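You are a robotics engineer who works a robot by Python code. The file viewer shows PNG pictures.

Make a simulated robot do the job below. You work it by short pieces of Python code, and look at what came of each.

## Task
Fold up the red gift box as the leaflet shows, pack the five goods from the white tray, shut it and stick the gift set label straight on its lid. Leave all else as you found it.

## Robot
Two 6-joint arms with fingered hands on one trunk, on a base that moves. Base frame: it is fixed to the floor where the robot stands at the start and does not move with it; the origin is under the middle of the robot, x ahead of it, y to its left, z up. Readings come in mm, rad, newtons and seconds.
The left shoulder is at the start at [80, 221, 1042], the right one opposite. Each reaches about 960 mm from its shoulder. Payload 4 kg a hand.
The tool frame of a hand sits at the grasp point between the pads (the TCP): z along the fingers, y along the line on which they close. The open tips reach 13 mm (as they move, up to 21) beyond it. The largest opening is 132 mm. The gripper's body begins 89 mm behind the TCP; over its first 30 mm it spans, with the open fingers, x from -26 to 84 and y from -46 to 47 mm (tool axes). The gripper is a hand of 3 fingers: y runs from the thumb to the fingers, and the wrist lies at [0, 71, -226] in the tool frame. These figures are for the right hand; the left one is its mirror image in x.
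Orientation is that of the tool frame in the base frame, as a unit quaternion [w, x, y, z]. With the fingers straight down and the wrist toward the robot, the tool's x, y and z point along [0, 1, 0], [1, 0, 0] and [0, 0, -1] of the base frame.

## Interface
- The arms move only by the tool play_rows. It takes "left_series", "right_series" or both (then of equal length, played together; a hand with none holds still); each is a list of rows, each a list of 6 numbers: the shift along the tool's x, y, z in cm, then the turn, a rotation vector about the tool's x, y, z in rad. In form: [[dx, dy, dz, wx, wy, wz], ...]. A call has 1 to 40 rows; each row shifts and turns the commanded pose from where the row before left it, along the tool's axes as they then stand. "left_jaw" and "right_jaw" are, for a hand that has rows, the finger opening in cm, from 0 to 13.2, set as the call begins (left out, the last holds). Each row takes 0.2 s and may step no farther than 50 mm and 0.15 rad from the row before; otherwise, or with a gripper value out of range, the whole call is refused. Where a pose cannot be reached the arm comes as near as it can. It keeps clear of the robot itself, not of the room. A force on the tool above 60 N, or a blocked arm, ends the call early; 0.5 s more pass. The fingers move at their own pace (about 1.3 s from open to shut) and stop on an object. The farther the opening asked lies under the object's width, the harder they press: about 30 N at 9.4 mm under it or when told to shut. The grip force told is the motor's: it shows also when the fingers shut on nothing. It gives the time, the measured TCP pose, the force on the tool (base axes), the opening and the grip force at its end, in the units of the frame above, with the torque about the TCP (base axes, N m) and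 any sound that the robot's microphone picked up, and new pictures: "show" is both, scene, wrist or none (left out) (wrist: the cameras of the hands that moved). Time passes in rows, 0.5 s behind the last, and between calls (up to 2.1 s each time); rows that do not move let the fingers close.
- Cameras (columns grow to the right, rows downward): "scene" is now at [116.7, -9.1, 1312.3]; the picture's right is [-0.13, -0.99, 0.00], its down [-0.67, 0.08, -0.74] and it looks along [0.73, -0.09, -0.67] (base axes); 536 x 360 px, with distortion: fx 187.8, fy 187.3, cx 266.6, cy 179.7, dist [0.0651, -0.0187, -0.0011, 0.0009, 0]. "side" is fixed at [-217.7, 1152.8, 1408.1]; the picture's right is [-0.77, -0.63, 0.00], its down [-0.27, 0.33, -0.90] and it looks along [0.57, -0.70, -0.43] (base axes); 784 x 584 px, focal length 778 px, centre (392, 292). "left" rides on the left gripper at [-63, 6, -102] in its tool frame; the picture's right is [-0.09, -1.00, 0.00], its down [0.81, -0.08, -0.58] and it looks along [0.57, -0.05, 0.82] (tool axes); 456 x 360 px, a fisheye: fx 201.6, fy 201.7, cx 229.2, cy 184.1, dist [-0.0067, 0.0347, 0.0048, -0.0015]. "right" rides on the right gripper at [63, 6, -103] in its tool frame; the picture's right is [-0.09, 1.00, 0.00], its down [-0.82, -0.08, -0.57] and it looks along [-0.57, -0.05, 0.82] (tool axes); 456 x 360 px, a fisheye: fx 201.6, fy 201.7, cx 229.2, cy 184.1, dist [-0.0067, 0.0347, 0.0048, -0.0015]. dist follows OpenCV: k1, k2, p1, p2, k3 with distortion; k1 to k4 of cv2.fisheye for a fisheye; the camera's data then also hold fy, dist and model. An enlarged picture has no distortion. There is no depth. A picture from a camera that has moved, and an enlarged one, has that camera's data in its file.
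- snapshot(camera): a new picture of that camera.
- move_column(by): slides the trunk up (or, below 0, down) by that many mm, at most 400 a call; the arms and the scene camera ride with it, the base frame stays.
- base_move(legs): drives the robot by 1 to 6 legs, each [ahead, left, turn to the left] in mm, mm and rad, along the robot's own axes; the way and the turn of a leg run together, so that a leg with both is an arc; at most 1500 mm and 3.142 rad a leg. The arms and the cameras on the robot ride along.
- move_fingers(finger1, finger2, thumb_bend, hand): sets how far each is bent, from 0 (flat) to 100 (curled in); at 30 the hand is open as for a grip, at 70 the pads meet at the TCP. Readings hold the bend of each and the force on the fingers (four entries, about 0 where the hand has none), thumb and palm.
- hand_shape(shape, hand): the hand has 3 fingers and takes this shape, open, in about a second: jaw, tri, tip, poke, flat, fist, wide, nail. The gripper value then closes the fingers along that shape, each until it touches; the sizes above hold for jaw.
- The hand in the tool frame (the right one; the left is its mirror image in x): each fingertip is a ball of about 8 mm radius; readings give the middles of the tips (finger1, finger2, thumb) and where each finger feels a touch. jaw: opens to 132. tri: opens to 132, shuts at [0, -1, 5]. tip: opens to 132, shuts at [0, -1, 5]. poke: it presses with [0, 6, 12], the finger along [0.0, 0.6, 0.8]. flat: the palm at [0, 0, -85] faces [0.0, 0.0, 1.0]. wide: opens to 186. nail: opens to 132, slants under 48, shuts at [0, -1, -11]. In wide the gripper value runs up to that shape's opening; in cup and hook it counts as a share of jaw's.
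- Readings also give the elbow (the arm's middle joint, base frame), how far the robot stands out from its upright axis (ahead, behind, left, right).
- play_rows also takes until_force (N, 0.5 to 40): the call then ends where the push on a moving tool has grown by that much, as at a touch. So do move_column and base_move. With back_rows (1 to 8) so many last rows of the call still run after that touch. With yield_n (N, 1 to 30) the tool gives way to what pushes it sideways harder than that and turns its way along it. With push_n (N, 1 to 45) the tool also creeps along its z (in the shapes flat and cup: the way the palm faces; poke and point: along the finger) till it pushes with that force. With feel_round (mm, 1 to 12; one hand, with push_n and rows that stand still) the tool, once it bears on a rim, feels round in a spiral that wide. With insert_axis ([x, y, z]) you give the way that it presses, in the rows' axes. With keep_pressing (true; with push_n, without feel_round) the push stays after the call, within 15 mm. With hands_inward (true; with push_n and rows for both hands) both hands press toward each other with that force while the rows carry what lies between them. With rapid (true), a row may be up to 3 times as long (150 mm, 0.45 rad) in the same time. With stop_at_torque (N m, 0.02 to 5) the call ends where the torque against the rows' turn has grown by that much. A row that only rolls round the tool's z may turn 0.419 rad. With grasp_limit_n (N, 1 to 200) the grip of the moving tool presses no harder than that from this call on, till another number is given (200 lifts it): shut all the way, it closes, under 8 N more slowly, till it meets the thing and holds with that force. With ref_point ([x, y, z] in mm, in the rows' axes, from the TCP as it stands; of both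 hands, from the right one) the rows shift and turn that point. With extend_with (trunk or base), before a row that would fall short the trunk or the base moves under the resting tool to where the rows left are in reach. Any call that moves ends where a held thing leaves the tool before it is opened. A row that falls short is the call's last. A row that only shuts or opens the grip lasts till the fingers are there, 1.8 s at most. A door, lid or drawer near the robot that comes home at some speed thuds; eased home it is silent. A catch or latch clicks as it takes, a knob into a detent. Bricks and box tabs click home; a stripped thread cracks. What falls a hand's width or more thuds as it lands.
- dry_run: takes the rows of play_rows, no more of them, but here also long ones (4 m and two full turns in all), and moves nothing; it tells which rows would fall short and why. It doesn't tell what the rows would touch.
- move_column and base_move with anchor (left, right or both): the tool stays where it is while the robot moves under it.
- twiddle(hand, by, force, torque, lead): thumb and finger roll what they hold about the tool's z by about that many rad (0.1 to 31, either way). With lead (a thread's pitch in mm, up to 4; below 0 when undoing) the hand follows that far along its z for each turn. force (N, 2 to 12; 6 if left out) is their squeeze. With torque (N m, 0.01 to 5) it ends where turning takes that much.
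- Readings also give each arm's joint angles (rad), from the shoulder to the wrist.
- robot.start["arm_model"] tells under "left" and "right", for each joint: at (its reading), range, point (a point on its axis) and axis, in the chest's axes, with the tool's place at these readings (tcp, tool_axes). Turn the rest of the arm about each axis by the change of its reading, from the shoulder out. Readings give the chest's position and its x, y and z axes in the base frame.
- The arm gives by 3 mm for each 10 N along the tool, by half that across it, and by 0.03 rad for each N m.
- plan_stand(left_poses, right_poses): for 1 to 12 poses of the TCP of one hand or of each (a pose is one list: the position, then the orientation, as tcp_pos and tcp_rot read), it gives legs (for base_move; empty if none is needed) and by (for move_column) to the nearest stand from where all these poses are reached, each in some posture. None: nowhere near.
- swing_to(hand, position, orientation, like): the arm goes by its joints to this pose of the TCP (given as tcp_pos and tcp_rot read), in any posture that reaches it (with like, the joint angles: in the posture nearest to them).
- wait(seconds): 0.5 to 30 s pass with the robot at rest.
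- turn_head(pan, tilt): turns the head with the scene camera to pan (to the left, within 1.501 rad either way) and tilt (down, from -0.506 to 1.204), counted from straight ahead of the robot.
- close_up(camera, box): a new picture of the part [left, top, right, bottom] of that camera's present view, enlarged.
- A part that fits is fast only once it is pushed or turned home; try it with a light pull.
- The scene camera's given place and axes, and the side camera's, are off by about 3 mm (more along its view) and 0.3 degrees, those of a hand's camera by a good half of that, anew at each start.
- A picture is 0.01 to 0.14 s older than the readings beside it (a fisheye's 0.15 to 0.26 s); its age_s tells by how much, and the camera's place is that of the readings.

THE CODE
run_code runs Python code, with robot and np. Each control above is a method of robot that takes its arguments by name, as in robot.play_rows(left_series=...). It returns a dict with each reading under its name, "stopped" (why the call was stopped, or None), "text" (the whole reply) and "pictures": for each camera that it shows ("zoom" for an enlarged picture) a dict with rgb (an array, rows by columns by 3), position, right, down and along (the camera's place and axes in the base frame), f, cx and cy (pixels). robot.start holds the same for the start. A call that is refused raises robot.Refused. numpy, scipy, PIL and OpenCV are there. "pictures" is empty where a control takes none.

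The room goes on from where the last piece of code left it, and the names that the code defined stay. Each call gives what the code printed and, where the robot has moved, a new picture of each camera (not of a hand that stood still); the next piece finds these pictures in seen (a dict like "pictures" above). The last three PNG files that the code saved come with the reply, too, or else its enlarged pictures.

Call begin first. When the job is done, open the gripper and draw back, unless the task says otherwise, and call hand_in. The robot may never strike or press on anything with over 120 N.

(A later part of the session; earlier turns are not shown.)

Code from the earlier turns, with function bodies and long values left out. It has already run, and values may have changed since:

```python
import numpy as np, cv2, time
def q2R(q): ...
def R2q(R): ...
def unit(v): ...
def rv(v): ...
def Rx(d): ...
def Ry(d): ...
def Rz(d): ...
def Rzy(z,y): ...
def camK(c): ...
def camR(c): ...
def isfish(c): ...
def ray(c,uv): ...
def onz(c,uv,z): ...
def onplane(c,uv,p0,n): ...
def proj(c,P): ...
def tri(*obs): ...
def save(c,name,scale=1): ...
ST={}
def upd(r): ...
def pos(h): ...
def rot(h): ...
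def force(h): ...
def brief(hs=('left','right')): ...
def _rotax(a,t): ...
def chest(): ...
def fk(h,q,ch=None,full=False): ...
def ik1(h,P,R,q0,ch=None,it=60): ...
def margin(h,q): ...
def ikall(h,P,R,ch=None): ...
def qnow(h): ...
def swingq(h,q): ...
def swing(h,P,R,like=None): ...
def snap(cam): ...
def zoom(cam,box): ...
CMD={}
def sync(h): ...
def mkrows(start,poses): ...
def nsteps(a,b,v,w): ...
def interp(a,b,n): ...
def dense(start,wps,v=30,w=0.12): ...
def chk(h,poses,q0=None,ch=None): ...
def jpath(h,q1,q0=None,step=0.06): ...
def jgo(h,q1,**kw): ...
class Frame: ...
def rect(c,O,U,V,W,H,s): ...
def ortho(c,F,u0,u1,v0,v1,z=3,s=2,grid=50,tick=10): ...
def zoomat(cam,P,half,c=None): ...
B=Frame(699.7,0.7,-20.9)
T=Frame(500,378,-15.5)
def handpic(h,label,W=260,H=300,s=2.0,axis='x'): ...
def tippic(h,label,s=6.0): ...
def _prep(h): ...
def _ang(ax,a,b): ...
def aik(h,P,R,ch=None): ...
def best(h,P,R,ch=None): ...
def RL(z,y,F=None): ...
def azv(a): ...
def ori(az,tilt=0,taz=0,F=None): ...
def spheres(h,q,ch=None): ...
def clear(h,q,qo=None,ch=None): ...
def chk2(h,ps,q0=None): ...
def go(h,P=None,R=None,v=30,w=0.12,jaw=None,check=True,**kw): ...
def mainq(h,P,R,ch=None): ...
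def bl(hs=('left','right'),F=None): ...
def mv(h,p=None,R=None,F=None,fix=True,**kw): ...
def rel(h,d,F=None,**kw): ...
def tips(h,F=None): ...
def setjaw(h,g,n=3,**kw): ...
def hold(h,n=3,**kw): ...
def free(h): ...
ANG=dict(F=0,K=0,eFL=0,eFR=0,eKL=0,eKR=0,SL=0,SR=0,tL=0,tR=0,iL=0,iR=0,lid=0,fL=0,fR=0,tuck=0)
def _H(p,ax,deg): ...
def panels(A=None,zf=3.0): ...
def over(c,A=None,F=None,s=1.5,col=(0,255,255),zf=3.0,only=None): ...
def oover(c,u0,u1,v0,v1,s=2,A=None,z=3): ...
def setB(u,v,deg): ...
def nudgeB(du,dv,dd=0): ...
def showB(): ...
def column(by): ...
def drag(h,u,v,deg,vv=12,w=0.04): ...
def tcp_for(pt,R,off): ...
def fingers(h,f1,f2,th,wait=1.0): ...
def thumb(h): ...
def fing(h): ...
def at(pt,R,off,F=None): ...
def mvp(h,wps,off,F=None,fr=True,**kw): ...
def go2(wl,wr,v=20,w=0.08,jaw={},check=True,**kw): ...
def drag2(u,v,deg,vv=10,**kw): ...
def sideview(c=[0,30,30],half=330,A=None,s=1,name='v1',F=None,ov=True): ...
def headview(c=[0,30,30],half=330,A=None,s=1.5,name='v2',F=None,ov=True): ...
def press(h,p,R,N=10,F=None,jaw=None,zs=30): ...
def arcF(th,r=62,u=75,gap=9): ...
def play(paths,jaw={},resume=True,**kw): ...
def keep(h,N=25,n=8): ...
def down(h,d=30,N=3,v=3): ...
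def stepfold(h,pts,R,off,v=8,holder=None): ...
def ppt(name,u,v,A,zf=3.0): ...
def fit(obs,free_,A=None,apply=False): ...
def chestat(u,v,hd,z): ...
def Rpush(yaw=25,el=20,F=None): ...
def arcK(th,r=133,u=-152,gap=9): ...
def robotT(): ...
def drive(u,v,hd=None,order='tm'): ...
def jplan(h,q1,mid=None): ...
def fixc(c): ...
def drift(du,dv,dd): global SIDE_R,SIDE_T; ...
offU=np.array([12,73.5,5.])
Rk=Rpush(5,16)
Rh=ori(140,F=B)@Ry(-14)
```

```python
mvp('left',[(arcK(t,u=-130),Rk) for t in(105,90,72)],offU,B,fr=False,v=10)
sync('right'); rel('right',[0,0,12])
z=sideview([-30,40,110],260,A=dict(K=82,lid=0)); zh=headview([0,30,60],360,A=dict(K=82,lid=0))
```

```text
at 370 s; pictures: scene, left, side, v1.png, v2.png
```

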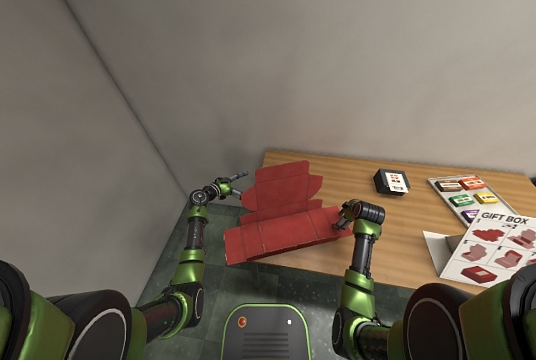

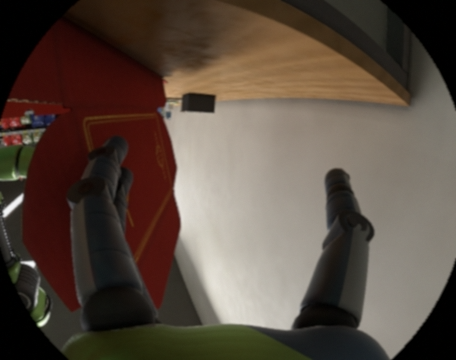

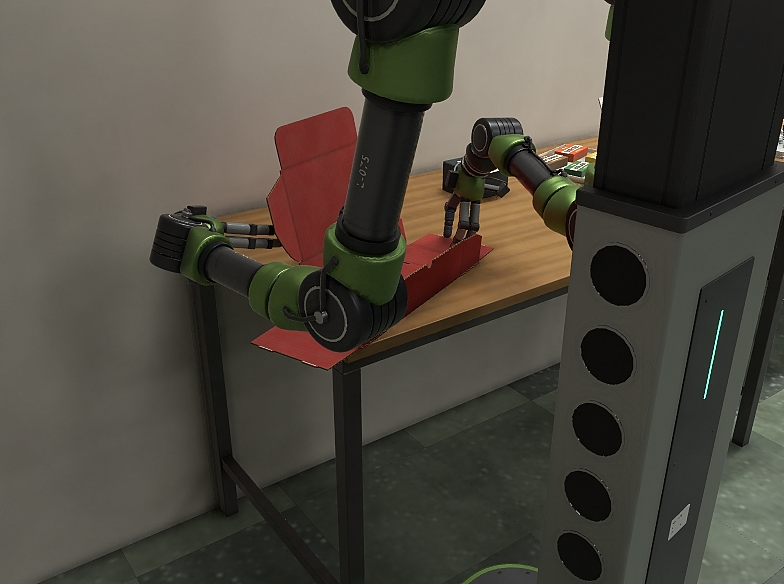

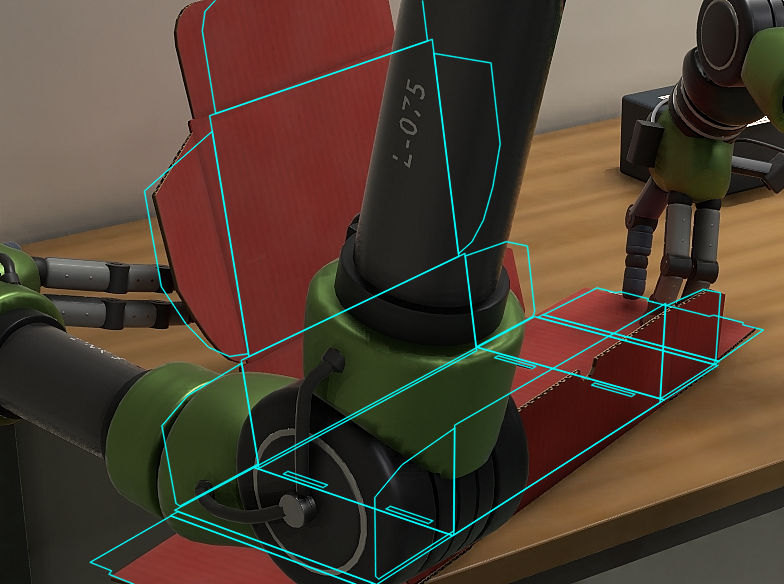

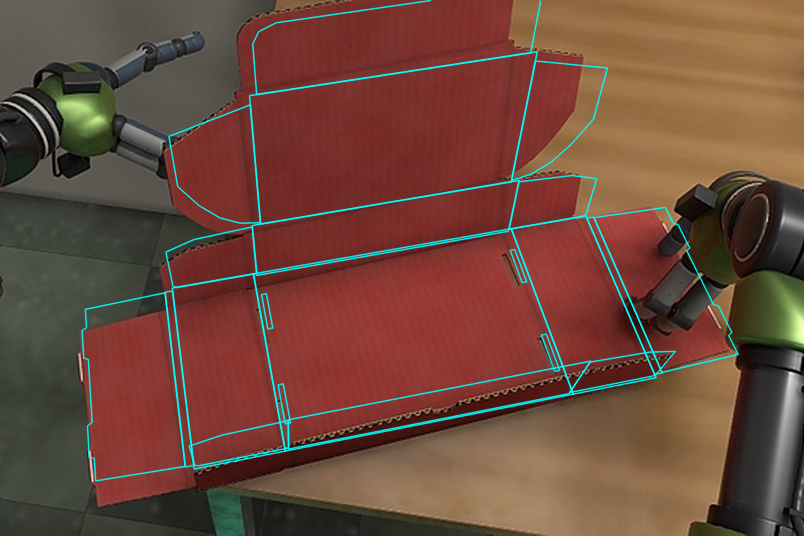

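```python
k=1/1.5
def H(x,y): return ((x+.5)*k-.5,(y+.5)*k-.5)
o=[(zh,H(83,331),'iL',(-282,76)),(zh,H(98,505),'iL',(-282,-76)),(zh,H(731,352),'iR',(282,-76)),(zh,H(660,207),'iR',(282,76)),(zh,H(503,255),'base',(117.5,60)),
   (zh,H(582,56),'fR',(181,287)),(zh,H(236,97),'lid',(-115.5,318)),(zh,H(510,42),'lid',(115.5,318)),(zh,H(579,177),'eKR',(201,141)),(zh,H(160,266),'eKL',(-201,141)),(z,(189,121),'lid',(-115.5,318)),(z,(152,196),'fL',(-181,287))]
fit(o,['du','dv','dd','K','lid','fL'],dict(K=75),apply=True); nudgeB(2,0.5); showB()
Rh=ori(138,F=B)@Ry(-8)@Rx(-1.2)
print(mainq('right',B.w([245,0,17]),Rh))
mv('right',[245,0,34],Rh,F=B,jaw=66); down('right',22,4); keep('right',38,n=10); print(tips('right',B))
```

```text
{'du': -4.9, 'dv': -9.2, 'dd': 2.4, 'K': 74.9, 'lid': 2.5, 'fL': 14.7} res mm [-5.3  1.1 -2.7  2.5  3.2 -0.7 -4.5 -1.   0.7  0.2  3.4 -0.2 -1.3 -3.4  4.8 -1.6  5.  -2.1 -2.8 -1.2  0.1  1.5  0.1  1.1]
B in T [171.9 140.7   0. ] 21.4
[ 0.299 -0.016  0.     1.854 -0.022 -1.152 -2.89 ]
stopped: stopped in row 3 (right hand): the force on the tool changed by as much as was asked; the commanded pose now l
right p [243.7   0.1  19. ] cmd [243.7   0.1  19. ] z [-0.11  0.08 -0.99] y [-0.67 -0.74  0.02] F [ 1.9 -6.3 30.1] gap 66.1 gf 0.0 ff [31.2, 0.0, 0.0, 0.0, 5.7, 0.0] m 0.11
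[[223.774 -38.925  13.141]
 [207.502 -23.046  16.764]
 [270.921  31.504  13.224]]
at 374 s; pictures: scene, right, side
```

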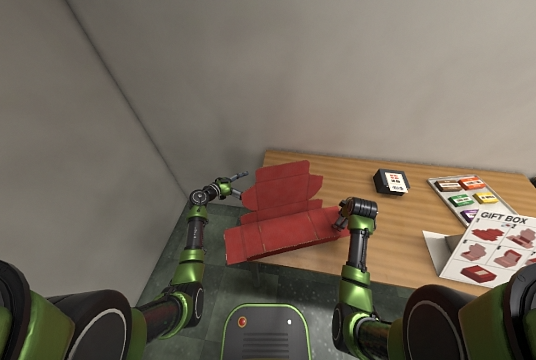

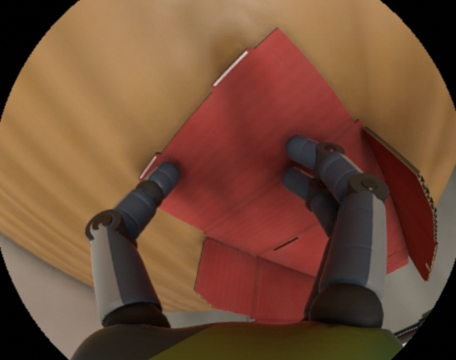

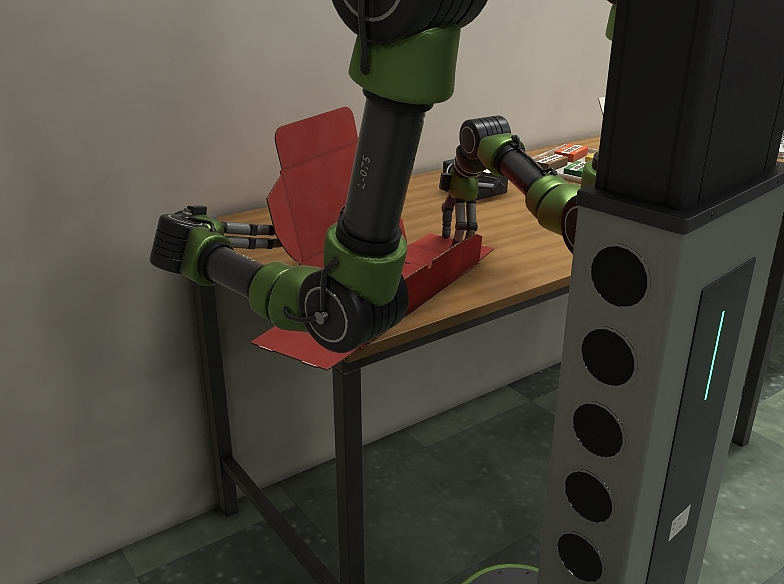

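```python
Rk=Rpush(-3,16)
w=[(arcK(66,r=148,u=-130),Rk),(arcK(66,r=148,u=-70),Rk)]
print(mvp('left',w+[(arcK(t,r=148,u=-70),Rk) for t in(80,100,120,134)],offU,B,dry=True))
mvp('left',w,offU,B)
stepfold('left',[(t,arcK(t,r=148,u=-70)) for t in(85,103,116,127)],Rk,offU,holder=19)
cl=snap('left'); save(over(cl,dict(K=117,lid=14),s=2),'v0'); zh=headview([0,30,60],360,A=dict(K=117,lid=14))
```

```text
{'e': 0.0, 'm': 0.76, 'jump': 0.12, 'arm': 318, 'room': 61, 'q': array([-0.1 , -0.2 ,  0.  ,  1.81, -2.01,  0.62,  0.21])}
85 F [-0.1  0.2 -0.2] [0.0, 0.3, 0.0, 0.0, 0.0, 0.1] at [-68.4 103.8 148. ] | hold [ 2.1 -7.7 37.1] [243.2  -0.2  18.8]
103 F [ 0.2  0.8 -0.1] [0.9, 0.0, 0.0, 0.0, 0.0, 0.0] at [-69.4  58.5 148.4] | hold [ 1.7 -6.2 35.1] [243.3   0.4  17.8]
116 F [0.4 1.4 0.5] [1.3, 0.0, 0.1, 0.1, 0.1, 0.0] at [-69.8  25.2 138.9] | hold [ 1.7 -7.1 35.7] [243.3   0.6  18.1]
127 F [0.3 1.2 0.9] [1.5, 0.1, 0.0, 0.0, 0.0, 0.0] at [-69.8   1.8 125.1] | hold [ 2.  -7.2 36.8] [243.1   0.3  18. ]
at 387 s; pictures: scene, left, side, v0.png, v2.png
```

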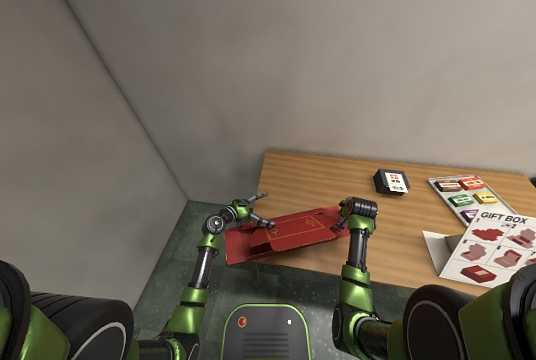

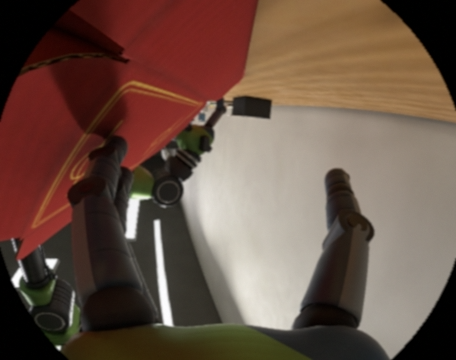

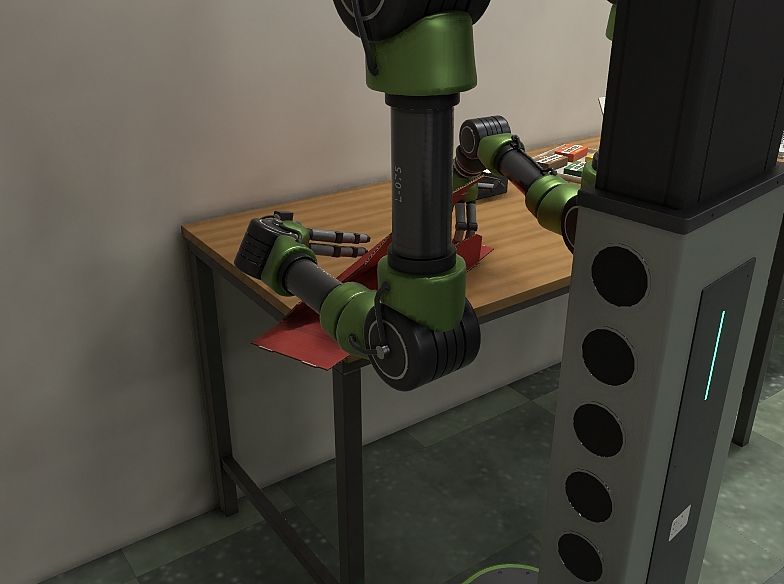

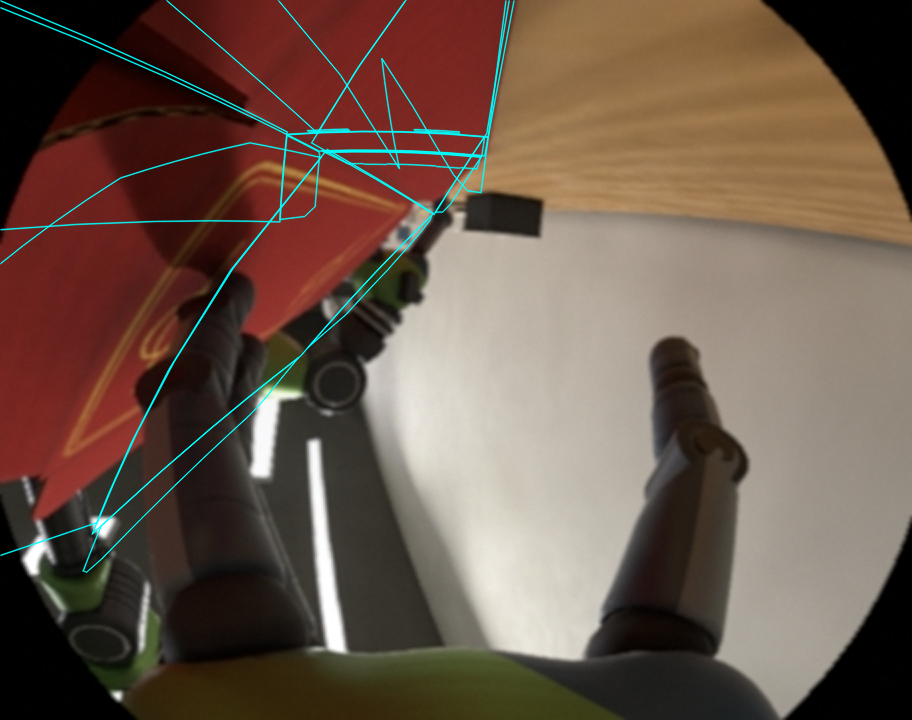

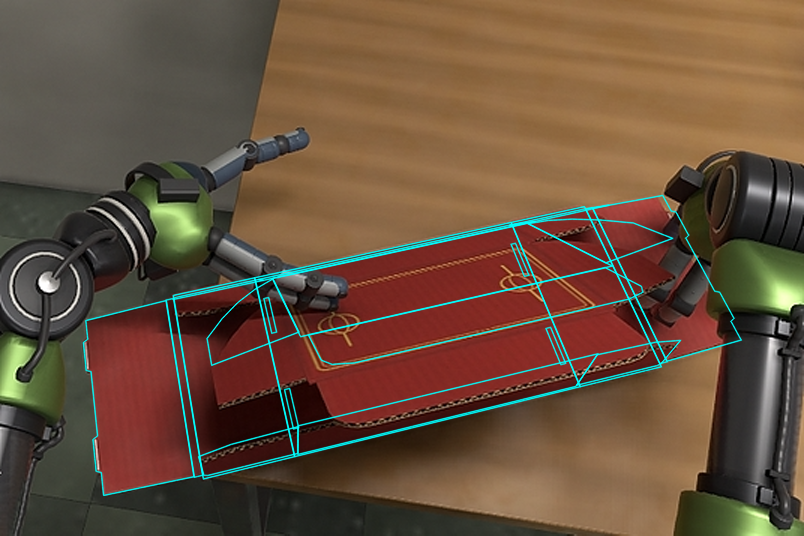

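```python
fit([(cl,(124,50),'K',(-123,157,0)),(zh,H(179,314),'eKL',(-201,141,1.5)),(zh,H(590,227),'eKR',(201,141,1.5)),(zh,H(218,406),'fL',(-181,287,1.5)),(zh,H(672,279),'fR',(181,287,1.5))],['K','lid'],dict(K=122,lid=14))
mvp('left',[(arcK(t,r=148,u=-70),Rk) for t in(115,100,80)],offU,B,fr=False,v=10)
mvp('left',[(arcK(78,r=148,u=-230),Rk)],offU,B)
cl=snap('left'); save(over(cl,dict(K=92,lid=3),s=2),'v0'); zh=headview([0,30,60],360,A=dict(K=92,lid=3)); z=sideview([-30,40,110],260,A=dict(K=92,lid=3))
```

```text
{'K': 132.8, 'lid': 3.3} res mm [-0.2 -2.  -2.9  1.8 20.9 -6.3  0.3  0.5  6.3 -1.2]
at 392 s; pictures: scene, left, side, v0.png, v2.png, v1.png
```

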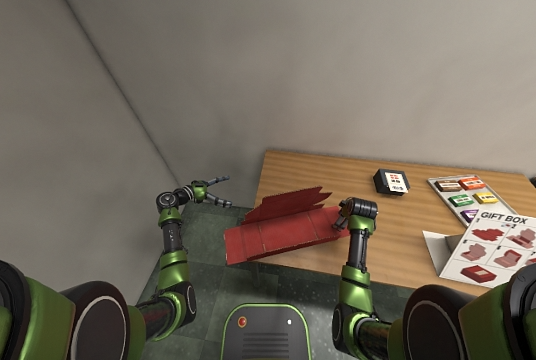

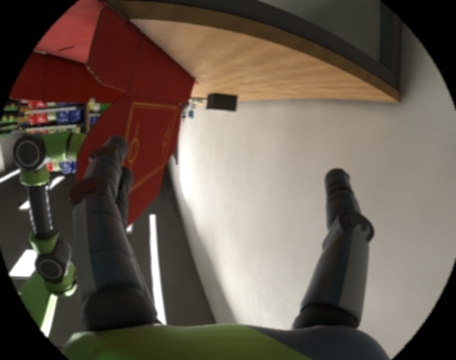

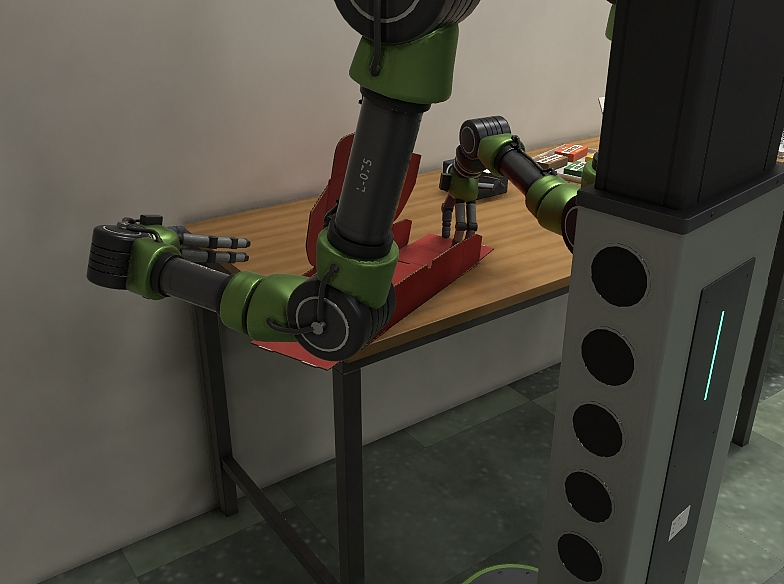

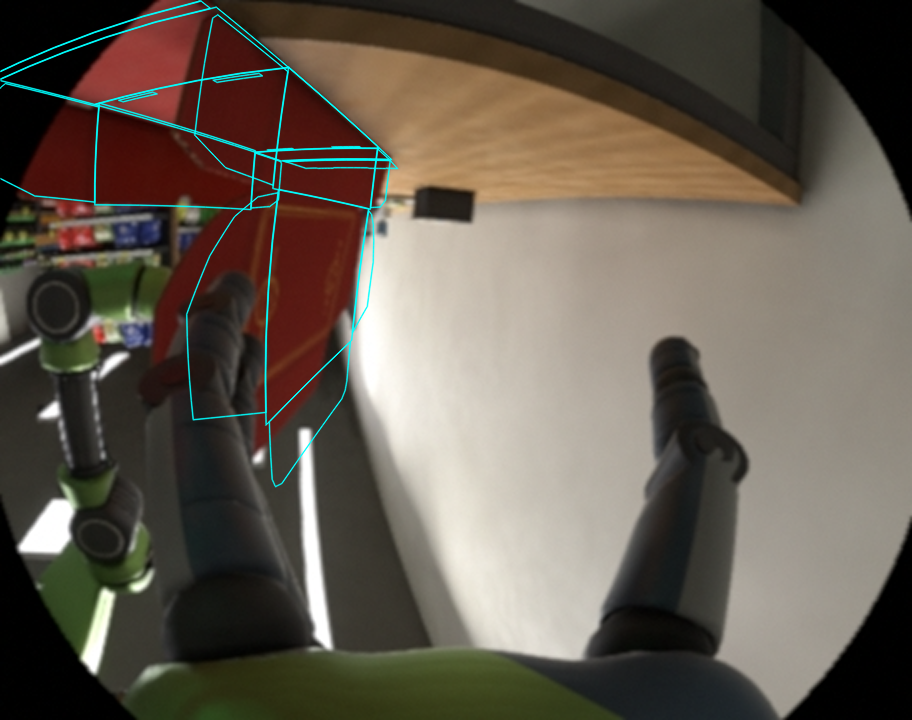

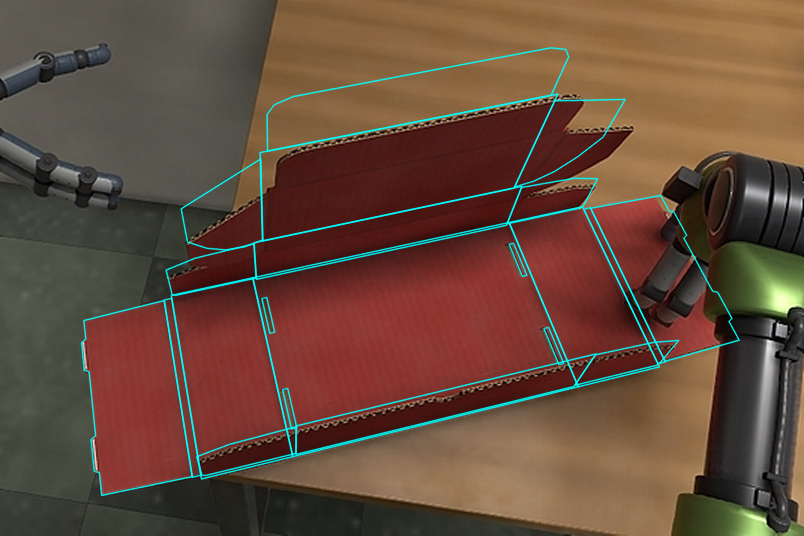

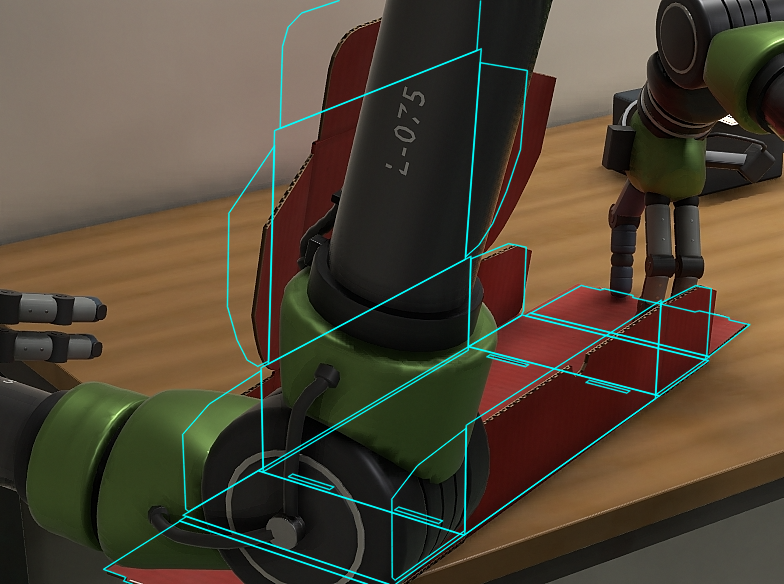

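```python
fit([(zh,H(168,280),'eKL',(-201,141,1.5)),(zh,H(591,187),'eKR',(201,141,1.5)),(zh,H(632,129),'fR',(181,287,1.5)),(zh,H(187,243),'fL',(-181,287,1.5)),(z,(314,143),'lid',(-115.5,318,3)),(z,(556,76),'fR',(181,287,3)),(z,(529,249),'eKR',(201,141,3))],['K','lid','fL'],dict(K=100),apply=True)
fingers('left',30,30,100); print(ST['left_fingertips'])
Re=Rpush(15,40)
mvp('left',[([-260,110,120],Re),([-250,100,60],Re)],offU,B); bl(F=B)
cl=snap('left'); uv=proj(cl,B.w([-195,80,5])); print(uv)
c=zoom('left',[uv[0]-50,max(0,uv[1]-40),uv[0]+50,max(0,uv[1]-40)+80]); save(c,'v0',2)
z=sideview([-190,60,30],110,ov=False)
```

```text
{'K': 99.2, 'lid': 3.1, 'fL': 16.5} res mm [-1.1 -3.5  8.3 -3.   4.1 -2.9  0.2 -0.1 -0.9  1.   0.6  3.   3.7  0.5]
[[-12.2, 74.5, 5.1], [12.4, 73.6, 4.4], [0.4, 26.0, -22.7]]
left p [-280.2  167.7   53.9] cmd [-280.2  168.    54. ] z [ 0.74  0.2  -0.64] y [ 0.26 -0.97  0.  ] F [ 0.5 -0.3  0.2] gap 42.9 gf 0.0 ff [0.1, 0.0, 0.1, 0.0, 0.0, 0.0] m 0.4
right p [243.2   0.7  18.1] cmd [243.7   0.1  19. ] z [-0.11  0.08 -0.99] y [-0.67 -0.75  0.02] F [ 1.7 -8.  36.3] gap 66.1 gf 0.1 ff [27.6, 0.0, 0.0, 0.1, 8.3, 0.1] m 0.11
[123.649 125.168]
at 397 s; pictures: scene, left, side, v0.png, v1.png
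```

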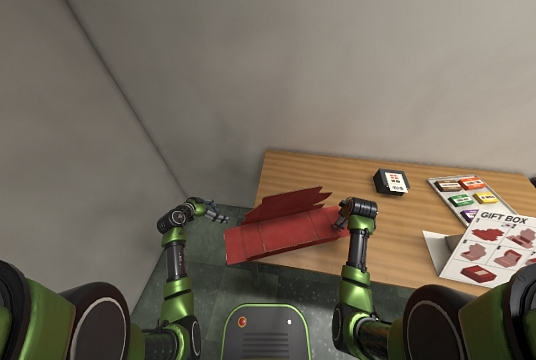

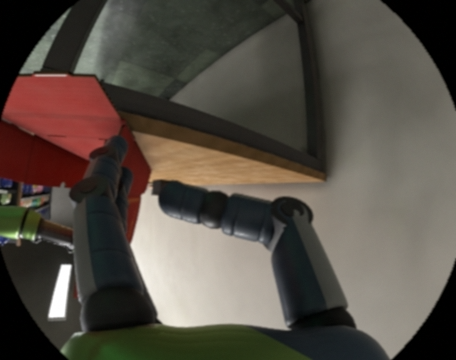

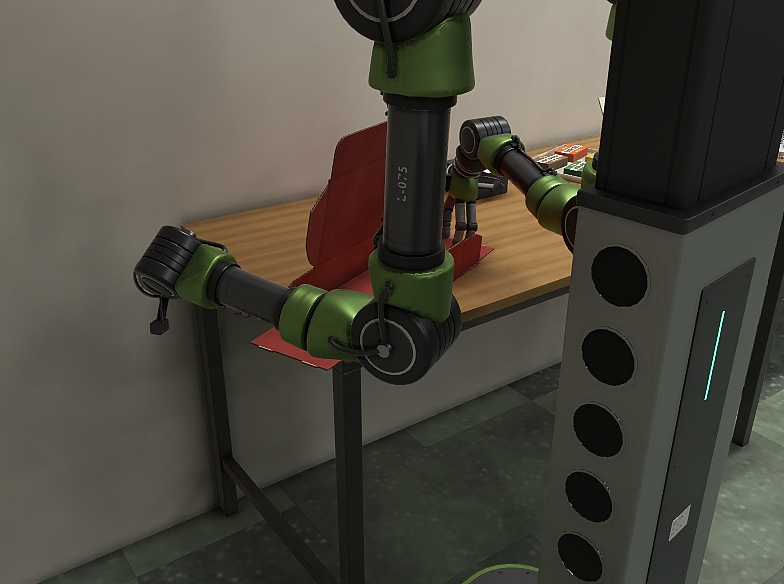

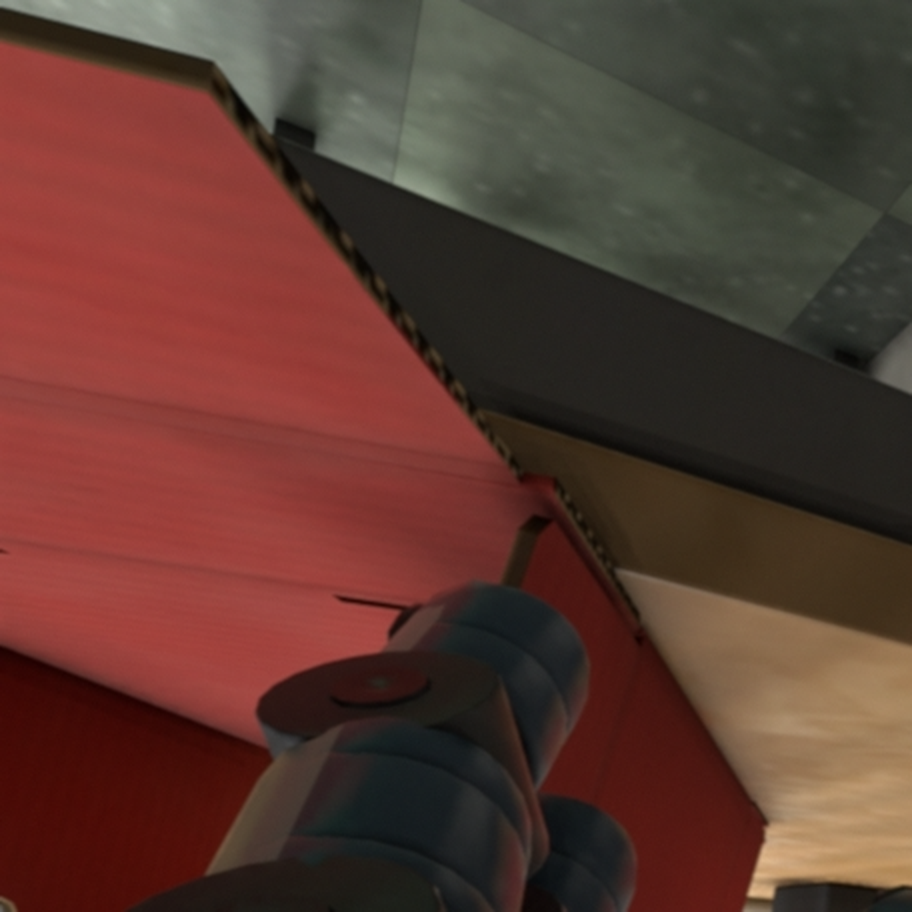

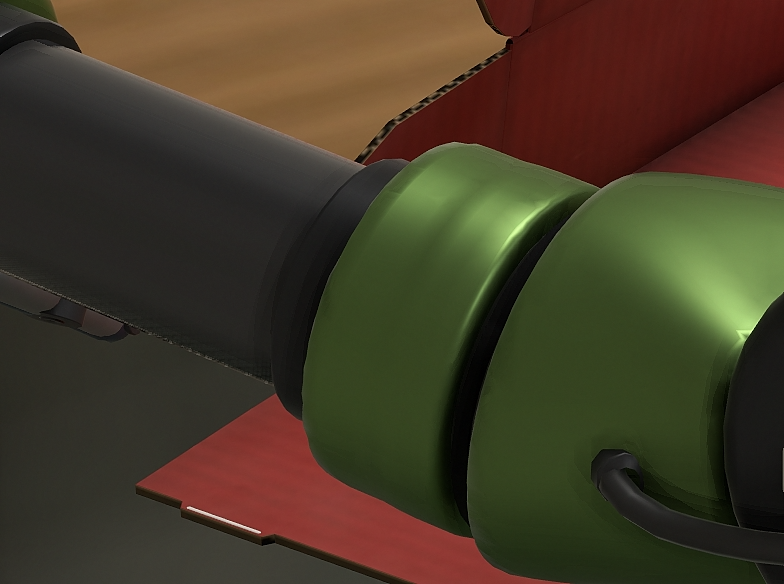

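```python
lib = r'''
_FT=np.array([[98,68,-53,89,-25,-9],[74,62,-47,73,-15,5],[37,57,-46,52,-10,5],[10,42,-40,27,-8,5],[-13,38,-38,13,-15,-16],[-22,36,-38,8,-17,-23]],float)[::-1]
_TT=np.array([[-96,-59,-48,-76,-18,-8],[-75,-56,-46,-68,-15,4],[-39,-55,-46,-44,-16,3],[-11,-41,-40,-25,-14,4],[14,-34,-38,-8,-16,-11],[26,-30,-37,0,-22,-23]],float)
def handsph(h,yf=None,yt=None):
    ft=np.array(ST[h+'_fingertips']); yf=ft[:2,1].mean() if yf is None else yf; yt=ft[2,1] if yt is None else yt
    s=1 if h=='right' else -1; L=[]; N=[]
    for nm,tab,y,b,xs in(('fing',_FT,yf,(32,-86),(12,-12)),('thumb',_TT,yt,(-28,-86),(0,))):
        v=[np.interp(y,tab[:,0],tab[:,i]) for i in range(1,6)]; ch=[(b[0],b[1],11),(v[0],v[1],10),(v[2],v[3],8.5),(y,v[4],8)]
        for x in xs:
            for k,(a,c) in enumerate(zip(ch[:-1],ch[1:])):
                for t in np.linspace(0,1,[5,4,3][k],endpoint=False): p=np.array(a)+(np.array(c)-a)*t; L.append([x,*p]); N.append(nm+str(k))
            L.append([x,*ch[-1]]); N.append(nm+'tip')
    for p in([0,16,-116,31],[0,-14,-116,31],[0,0,-130,31],[0,20,-165,34],[0,45,-195,36],[0,71,-226,55]): L.append(p); N.append('palm' if p[2]>-140 else 'wrist')
    for p in([s*68,6,-108,12],[s*77,6,-122,13],[s*55,6,-132,10],[s*40,6,-135,10]): L.append(p); N.append('cam')
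    for p in([-s*42,2,-112,12],[-s*46,2,-132,12]): L.append(p); N.append('box')
    return np.array(L,float),N
def jawy(g): return g/2+7.5,-(g/2+9)
def pdist(S,A=None,skip=()):
    """S: spheres in B coordinates -> {panel:(dist,index)}"""
    out={}
    for n,(P,M) in panels(A,1.5).items():
        if n.startswith('slot') or n in skip: continue
        Mi=np.linalg.inv(M); X=S[:,:3]@Mi[:3,:3].T+Mi[:3,3]; poly=(P@Mi[:3,:3].T+Mi[:3,3])[:,:2].astype('float32')
        dz=np.abs(X[:,2]-1.5); d=np.array([np.hypot(max(0,-cv2.pointPolygonTest(poly,(float(x),float(y)),True)),z) if z<120 else z for (x,y),z in zip(X[:,:2],dz)])-S[:,3]-1.5
        i=int(d.argmin()); out[n]=(d[i],i)
    return out
def hcheck(h,ps,As=None,yf=None,yt=None,lim=10,skip=(),arm=True):
    Hs,N=handsph(h,yf,yt); worst={}; qs=chk(h,ps)[3] if arm else None
    for k,(P,R) in enumerate(ps):
        S=np.c_[B.l(P+Hs[:,:3]@R.T),Hs[:,3]]; NN=N
        if arm: Sa=spheres(h,qs[k])[:15]; S=np.r_[S,np.c_[B.l(Sa[:,:3]),Sa[:,3]]]; NN=N+['arm']*15
        A=As[min(k,len(As)-1)] if isinstance(As,list) else As
        D=pdist(S,A,skip); LT=T.l(B.w(S[:,:3])); on=(LT[:,0]>-8)&(LT[:,1]>-8)
        if on.any(): dt=np.where(on,S[:,2]-S[:,3],1e3); D['table']=(dt.min(),int(dt.argmin()))
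        for n,(d,i) in D.items():
            if n not in worst or d<worst[n][0]: worst[n]=(d,NN[i],k)
    print('  near:',{n:(round(float(d)),p,k) for n,(d,p,k) in worst.items() if d<lim})
    return worst
def arcE(w,m,phi,s=62,h=45,gap=9,K=None):
    """ball centre outside ear e<w><m> folded by phi"""
    A={'e'+w+m:phi}
    if K is not None: A[w]=K
    return ppt('e'+w+m,(-1 if m=='L' else 1)*(123+s),(-1 if w=='F' else 1)*(82+h),A,1.5-gap)
'''
open('lib20.py','w').write(lib); exec(lib)
offM=np.array([0,74,5.])
phis=list(range(0,131,10)); Ks=[max(93,99-p*0.3) for p in phis]
for yaw,el in((15,40),(25,38),(20,32)):
    Re=Rpush(yaw,el); ps=[at(arcE('K','L',p,K=k_,h=42),Re,offM,B) for p,k_ in zip(phis,Ks)]
    print(yaw,el,chk2('left',dense(CMD['left'],ps))); hcheck('left',ps,[dict(eKL=p,K=k_) for p,k_ in zip(phis,Ks)],lim=14)
```

```text
15 40 {'e': 0.267, 'm': 0.0, 'jump': 0.09, 'arm': 318, 'room': 64, 'q': array([-0.21, -0.21,  0.  ,  1.89, -2.86,  0.64,  1.02])}
  near: {'K': (-6, 'thumb2', 13), 'eKL': (-8, 'fingtip', 11), 'lid': (12, 'thumb2', 13), 'fL': (-7, 'palm', 13)}
25 38 {'e': 0.581, 'm': 0.0, 'jump': 0.22, 'arm': 318, 'room': 64, 'q': array([-0.24, -0.28,  0.  ,  1.97, -2.86,  0.64,  1.36])}
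  near: {'K': (4, 'thumb2', 13), 'eKL': (-8, 'fingtip', 12), 'fL': (-2, 'box', 13)}
20 32 {'e': 0.285, 'm': 0.0, 'jump': 0.1, 'arm': 318, 'room': 49, 'q': array([-0.2 , -0.27,  0.  ,  1.87, -2.86,  0.45,  1.16])}
  near: {'K': (1, 'thumb2', 13), 'eKL': (-7, 'fingtip', 11), 'fL': (5, 'box', 13)}
at 397 s; pictures: none, as the robot has not moved
```

```python
phis=list(range(0,131,10))
def earpath(y0,y1,el,h=45):
    return [at(arcE('K','L',p,K=k_,h=h),Rpush(y0+(y1-y0)*p/130,el),offU,B) for p,k_ in zip(phis,Ks)]
for y0,y1,el in((10,42,38),(15,45,45),(15,45,32)):
    ps=earpath(y0,y1,el,50); qs=[mainq('left',*p) for p in ps]; print(y0,y1,el,qs[0],qs[6],qs[-1])
    hcheck('left',ps,[dict(eKL=p,K=k_) for p,k_ in zip(phis,Ks)],lim=14,arm=False)
```

```text
10 42 38 [ 0.164 -0.101  0.     1.77   0.665 -0.772 -2.807] [-0.011 -0.349  0.     1.976  0.129 -0.557 -2.183] [-0.471 -0.347  0.     1.974 -0.825 -0.858 -1.051]
  near: {'eKL': (-7, 'fingtip', 0), 'fL': (13, 'box', 13)}
15 45 45 [ 0.101 -0.125  0.     1.858  0.362 -0.795 -2.572] [-0.096 -0.343  0.     2.035 -0.171 -0.71  -1.94 ] [-0.513 -0.303  0.     2.005 -0.79  -1.061 -1.147]
  near: {'eKL': (-8, 'fingtip', 0), 'fL': (5, 'box', 13)}
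15 45 32 [ 0.188 -0.152  0.     1.76   0.767 -0.658 -2.816] [-0.008 -0.395  0.     1.949  0.106 -0.408 -2.069] [-0.508 -0.38   0.     1.938 -0.991 -0.822 -0.794]
  near: {'eKL': (-7, 'fingtip', 0)}
at 397 s; pictures: none, as the robot has not moved
```

```python
mvp('left',[([-300,130,80],None),([-380,130,170],Rpush(5,30))],offU,B)
Re=Rpush(10,36); q=mainq('left',*at([-330,130,150],Re,offU,B)); print(q,qnow('left'))
ps=jplan('left',q); w_=hcheck('left',ps,lim=60,arm=False)
d=robot.dry_run(left_series=mkrows(CMD['left'],ps[:40]))['text']; print(d[:200])
```

```text
[ 0.544  0.096  0.     1.821  0.85  -1.198 -2.923] [ 0.668  0.194  0.     1.702 -2.098  1.33   0.12 ]
left 44 rows; clear arm 318 room 255 tcp range [-614.  137.  106.] [-231.  269.  384.]
  near: {}
every row is in reach
left fingertips at the last pose, as now bent (base frame): [[713.0, 565.0, 916.0], [725.0, 554.0, 934.0], [744.0, 608.0, 938.0]]
at 400 s; pictures: scene, left, side
```

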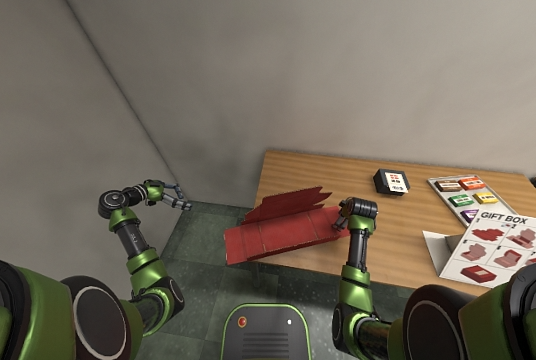

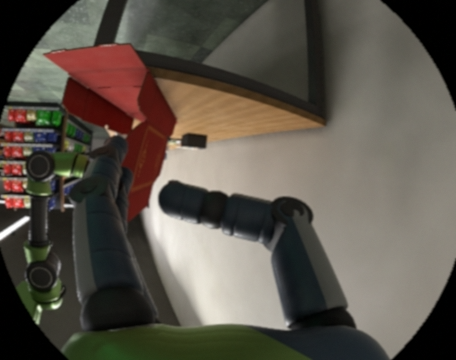

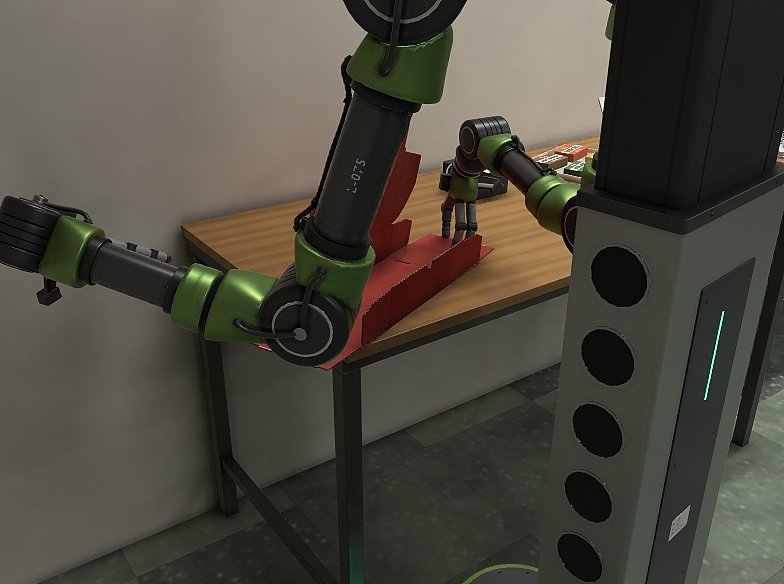

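```python
play({'left':ps})
def EP(p,el=36,h=48):
    k_=max(93,99-max(p,0)*0.3); s=np.interp(p,[0,60],[54,60])
    return (arcE('K','L',p,s=s,K=k_,h=h),Rpush(10+32*max(p,0)/130,el))
p0,R0=EP(-22)
mvp('left',[(p0+[-90,10,20],R0),(p0,R0)],offU,B,v=20); print(tips('left',B))
def steps(h,wps,off,v=8,lim=8):
    o='left' if h=='right' else 'right'
    for t,(p,R) in wps:
        mvp(h,[(p,R)],off,B,fr=False,v=v,w=0.05); hold(h,3); f=np.array(ST.get(h+'_mean force',force(h)))@B.M
        print(t,'F',f.round(1),ST[h+'_finger forces'],'at',B.l(pos(h)+rot(h)@off).round(1),'| other',(force(o)@B.M).round(1))
        if np.linalg.norm(f)>lim: print('force limit'); return False
    return True
steps('left',[(p,EP(p)) for p in(0,20,45,70,95)],offU,lim=5)
zh=headview([-60,30,40],260,A=dict(K=93,eKL=95))
```

```text
[[-183.677   99.082   35.637]
 [-170.211  102.352   55.995]
 [-209.775  142.903   64.153]]
0 F [0.2 0.2 0.1] [0.1, 0.1, 0.0, 0.0, 0.1, 0.0] at [-178.6   86.7   50.2] | other [ 0.9 -5.4 38.7]
20 F [-0.3  0.7  0.1] [1.3, 0.1, 0.1, 0.0, 0.0, 0.1] at [-179.2   69.2   47.8] | other [ 0.1 -6.3 38.4]
45 F [-3.3  4.5  2.2] [2.6, 3.3, 0.1, 0.1, 0.0, 0.0] at [-171.6   45.6   47.8] | other [ 0.9 -6.4 37.5]
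force limit
at 420 s; pictures: scene, left, side, v2.png
```

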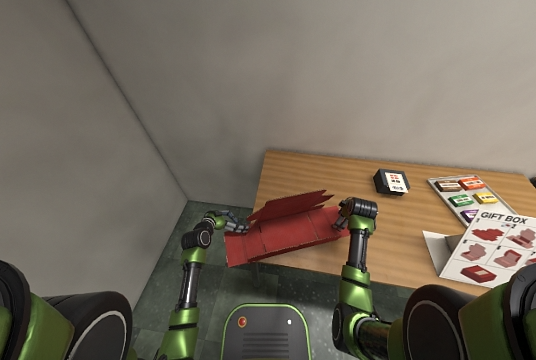

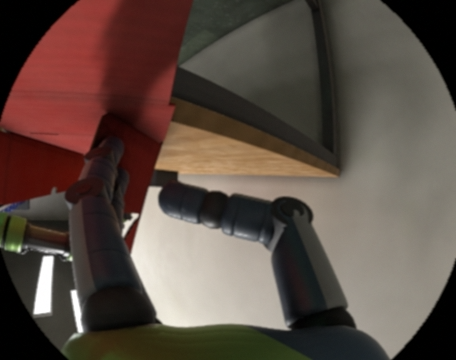

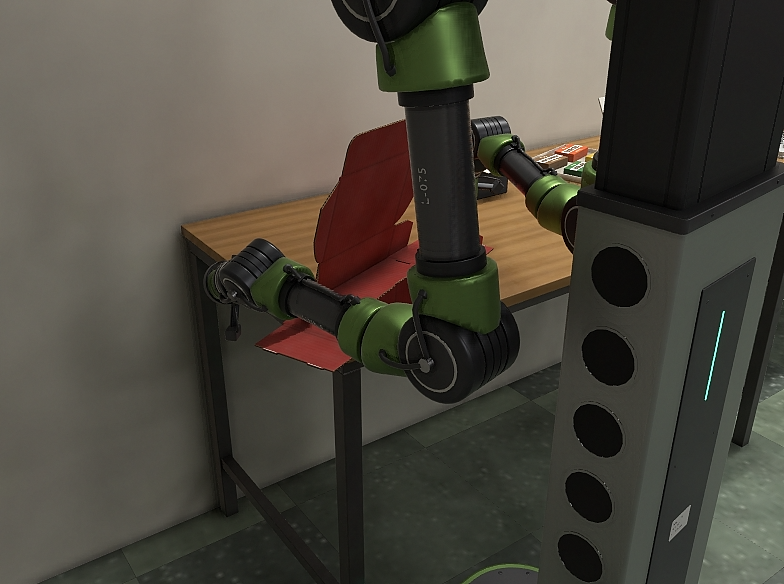

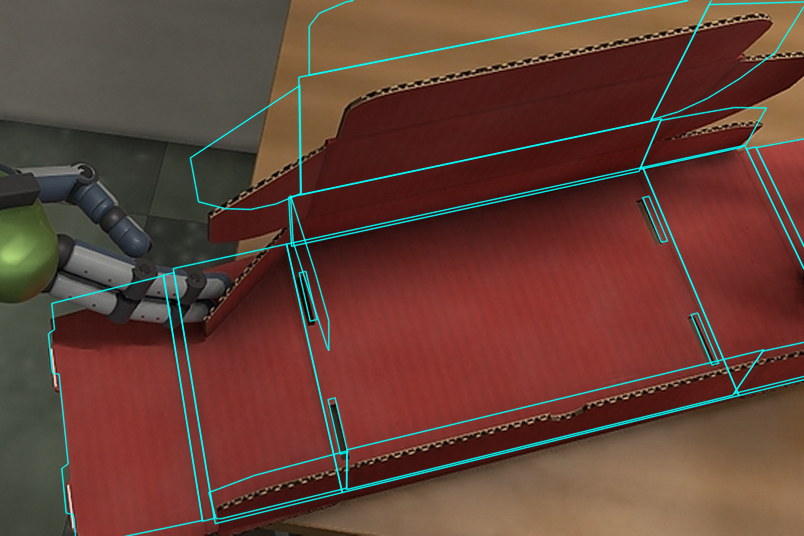

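```python
mvp('left',[EP(20),EP(-10),(p0+[-90,10,30],R0)],offU,B,fr=False,v=12)
sync('right'); rel('right',[0,0,100]); mv('right',[20,-14,120],ori(142,F=B),F=B,jaw=40)
zh=headview([0,30,40],360); z=sideview([-30,40,110],260)
```

```text
(resume after held-stop)
at 428 s; pictures: scene, right, left, side, v2.png, v1.png
```

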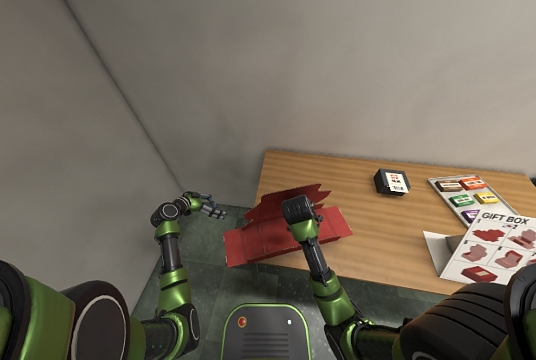

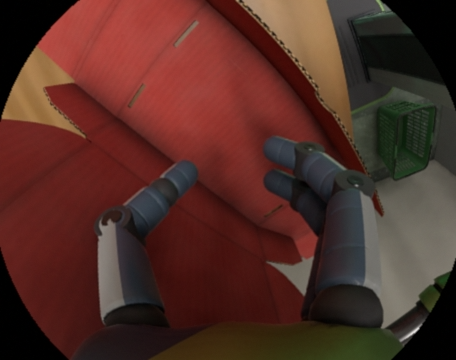

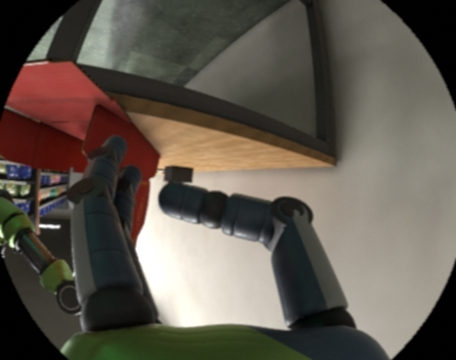

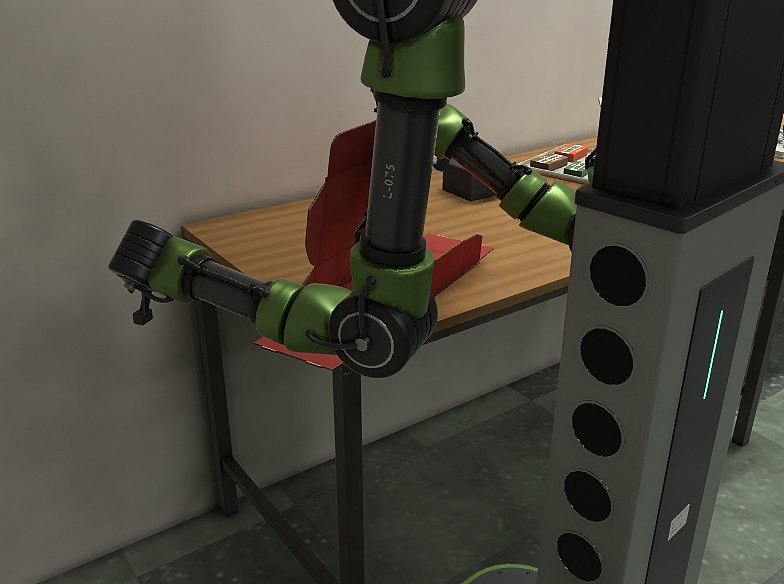

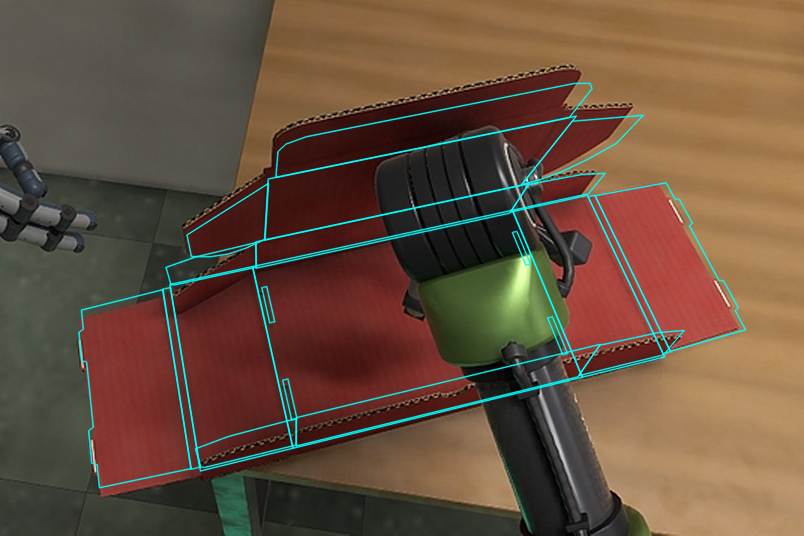

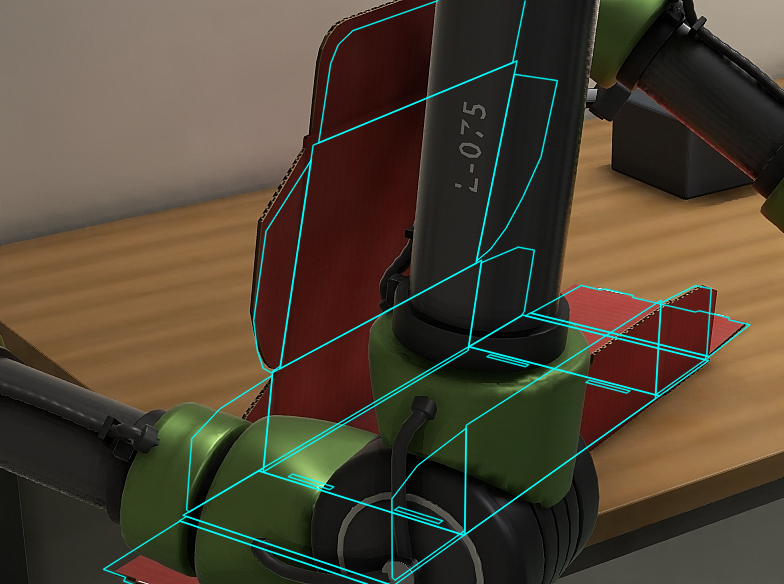

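```python
nudgeB(0,-4,0.9); ANG.update(K=96.5,eKL=20,lid=3)
mv('right',[10,-10,35],ori(142,F=B),F=B); down('right',25,4); keep('right',25)
Rb=Rpush(50,20)
def LP(K,r=150,u=-135):   # ball in front of the lid
    t=np.radians(K); return np.array([u,82+r*np.cos(t)-13*np.sin(t),1.5+r*np.sin(t)+13*np.cos(t)])
w=[([-300,40,130],Rpush(30,25)),([-230,10,150],Rb),(LP(112),Rb)]
ps=[(p-R@offU,R) for p,R in dense((CMD['left'][0]+CMD['left'][1]@offU,CMD['left'][1]),[(B.w(p),R) for p,R in w],15)]
hcheck('left',ps,lim=20); print(mvp('left',w+[(LP(k_),Rb) for k_ in(90,70,50)],offU,B,dry=True))
hcheck('left',[at(LP(k_),Rb,offU,B) for k_ in(90,70,50)],[dict(K=k_,lid=0,fL=5) for k_ in(90,70,50)],lim=20,arm=False)
```

```text
stopped: stopped in row 8 (right hand): the force on the tool changed by as much as was asked; the commanded pose now l
right p [ 11.4 -12.4  15.7] cmd [ 11.4 -12.4  15.7] z [-0. -0. -1.] y [-0.62 -0.79  0.  ] F [-0.6 -5.2 21.1] gap 38.5 gf 1.1 ff [10.9, 9.2, 0.0, 0.0, 6.3, 0.0] m 0.58
  near: {'fL': (17, 'thumb2', 19)}
{'e': 0.0, 'm': 0.08, 'jump': 1.03, 'arm': 139, 'room': 101, 'q': array([-0.16, -0.2 ,  0.  ,  1.89, -0.84, -0.58, -0.93])}
  near: {'lid': (15, 'fingtip', 0), 'fL': (-9, 'fingtip', 2)}
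at 433 s; pictures: scene, right, side
```

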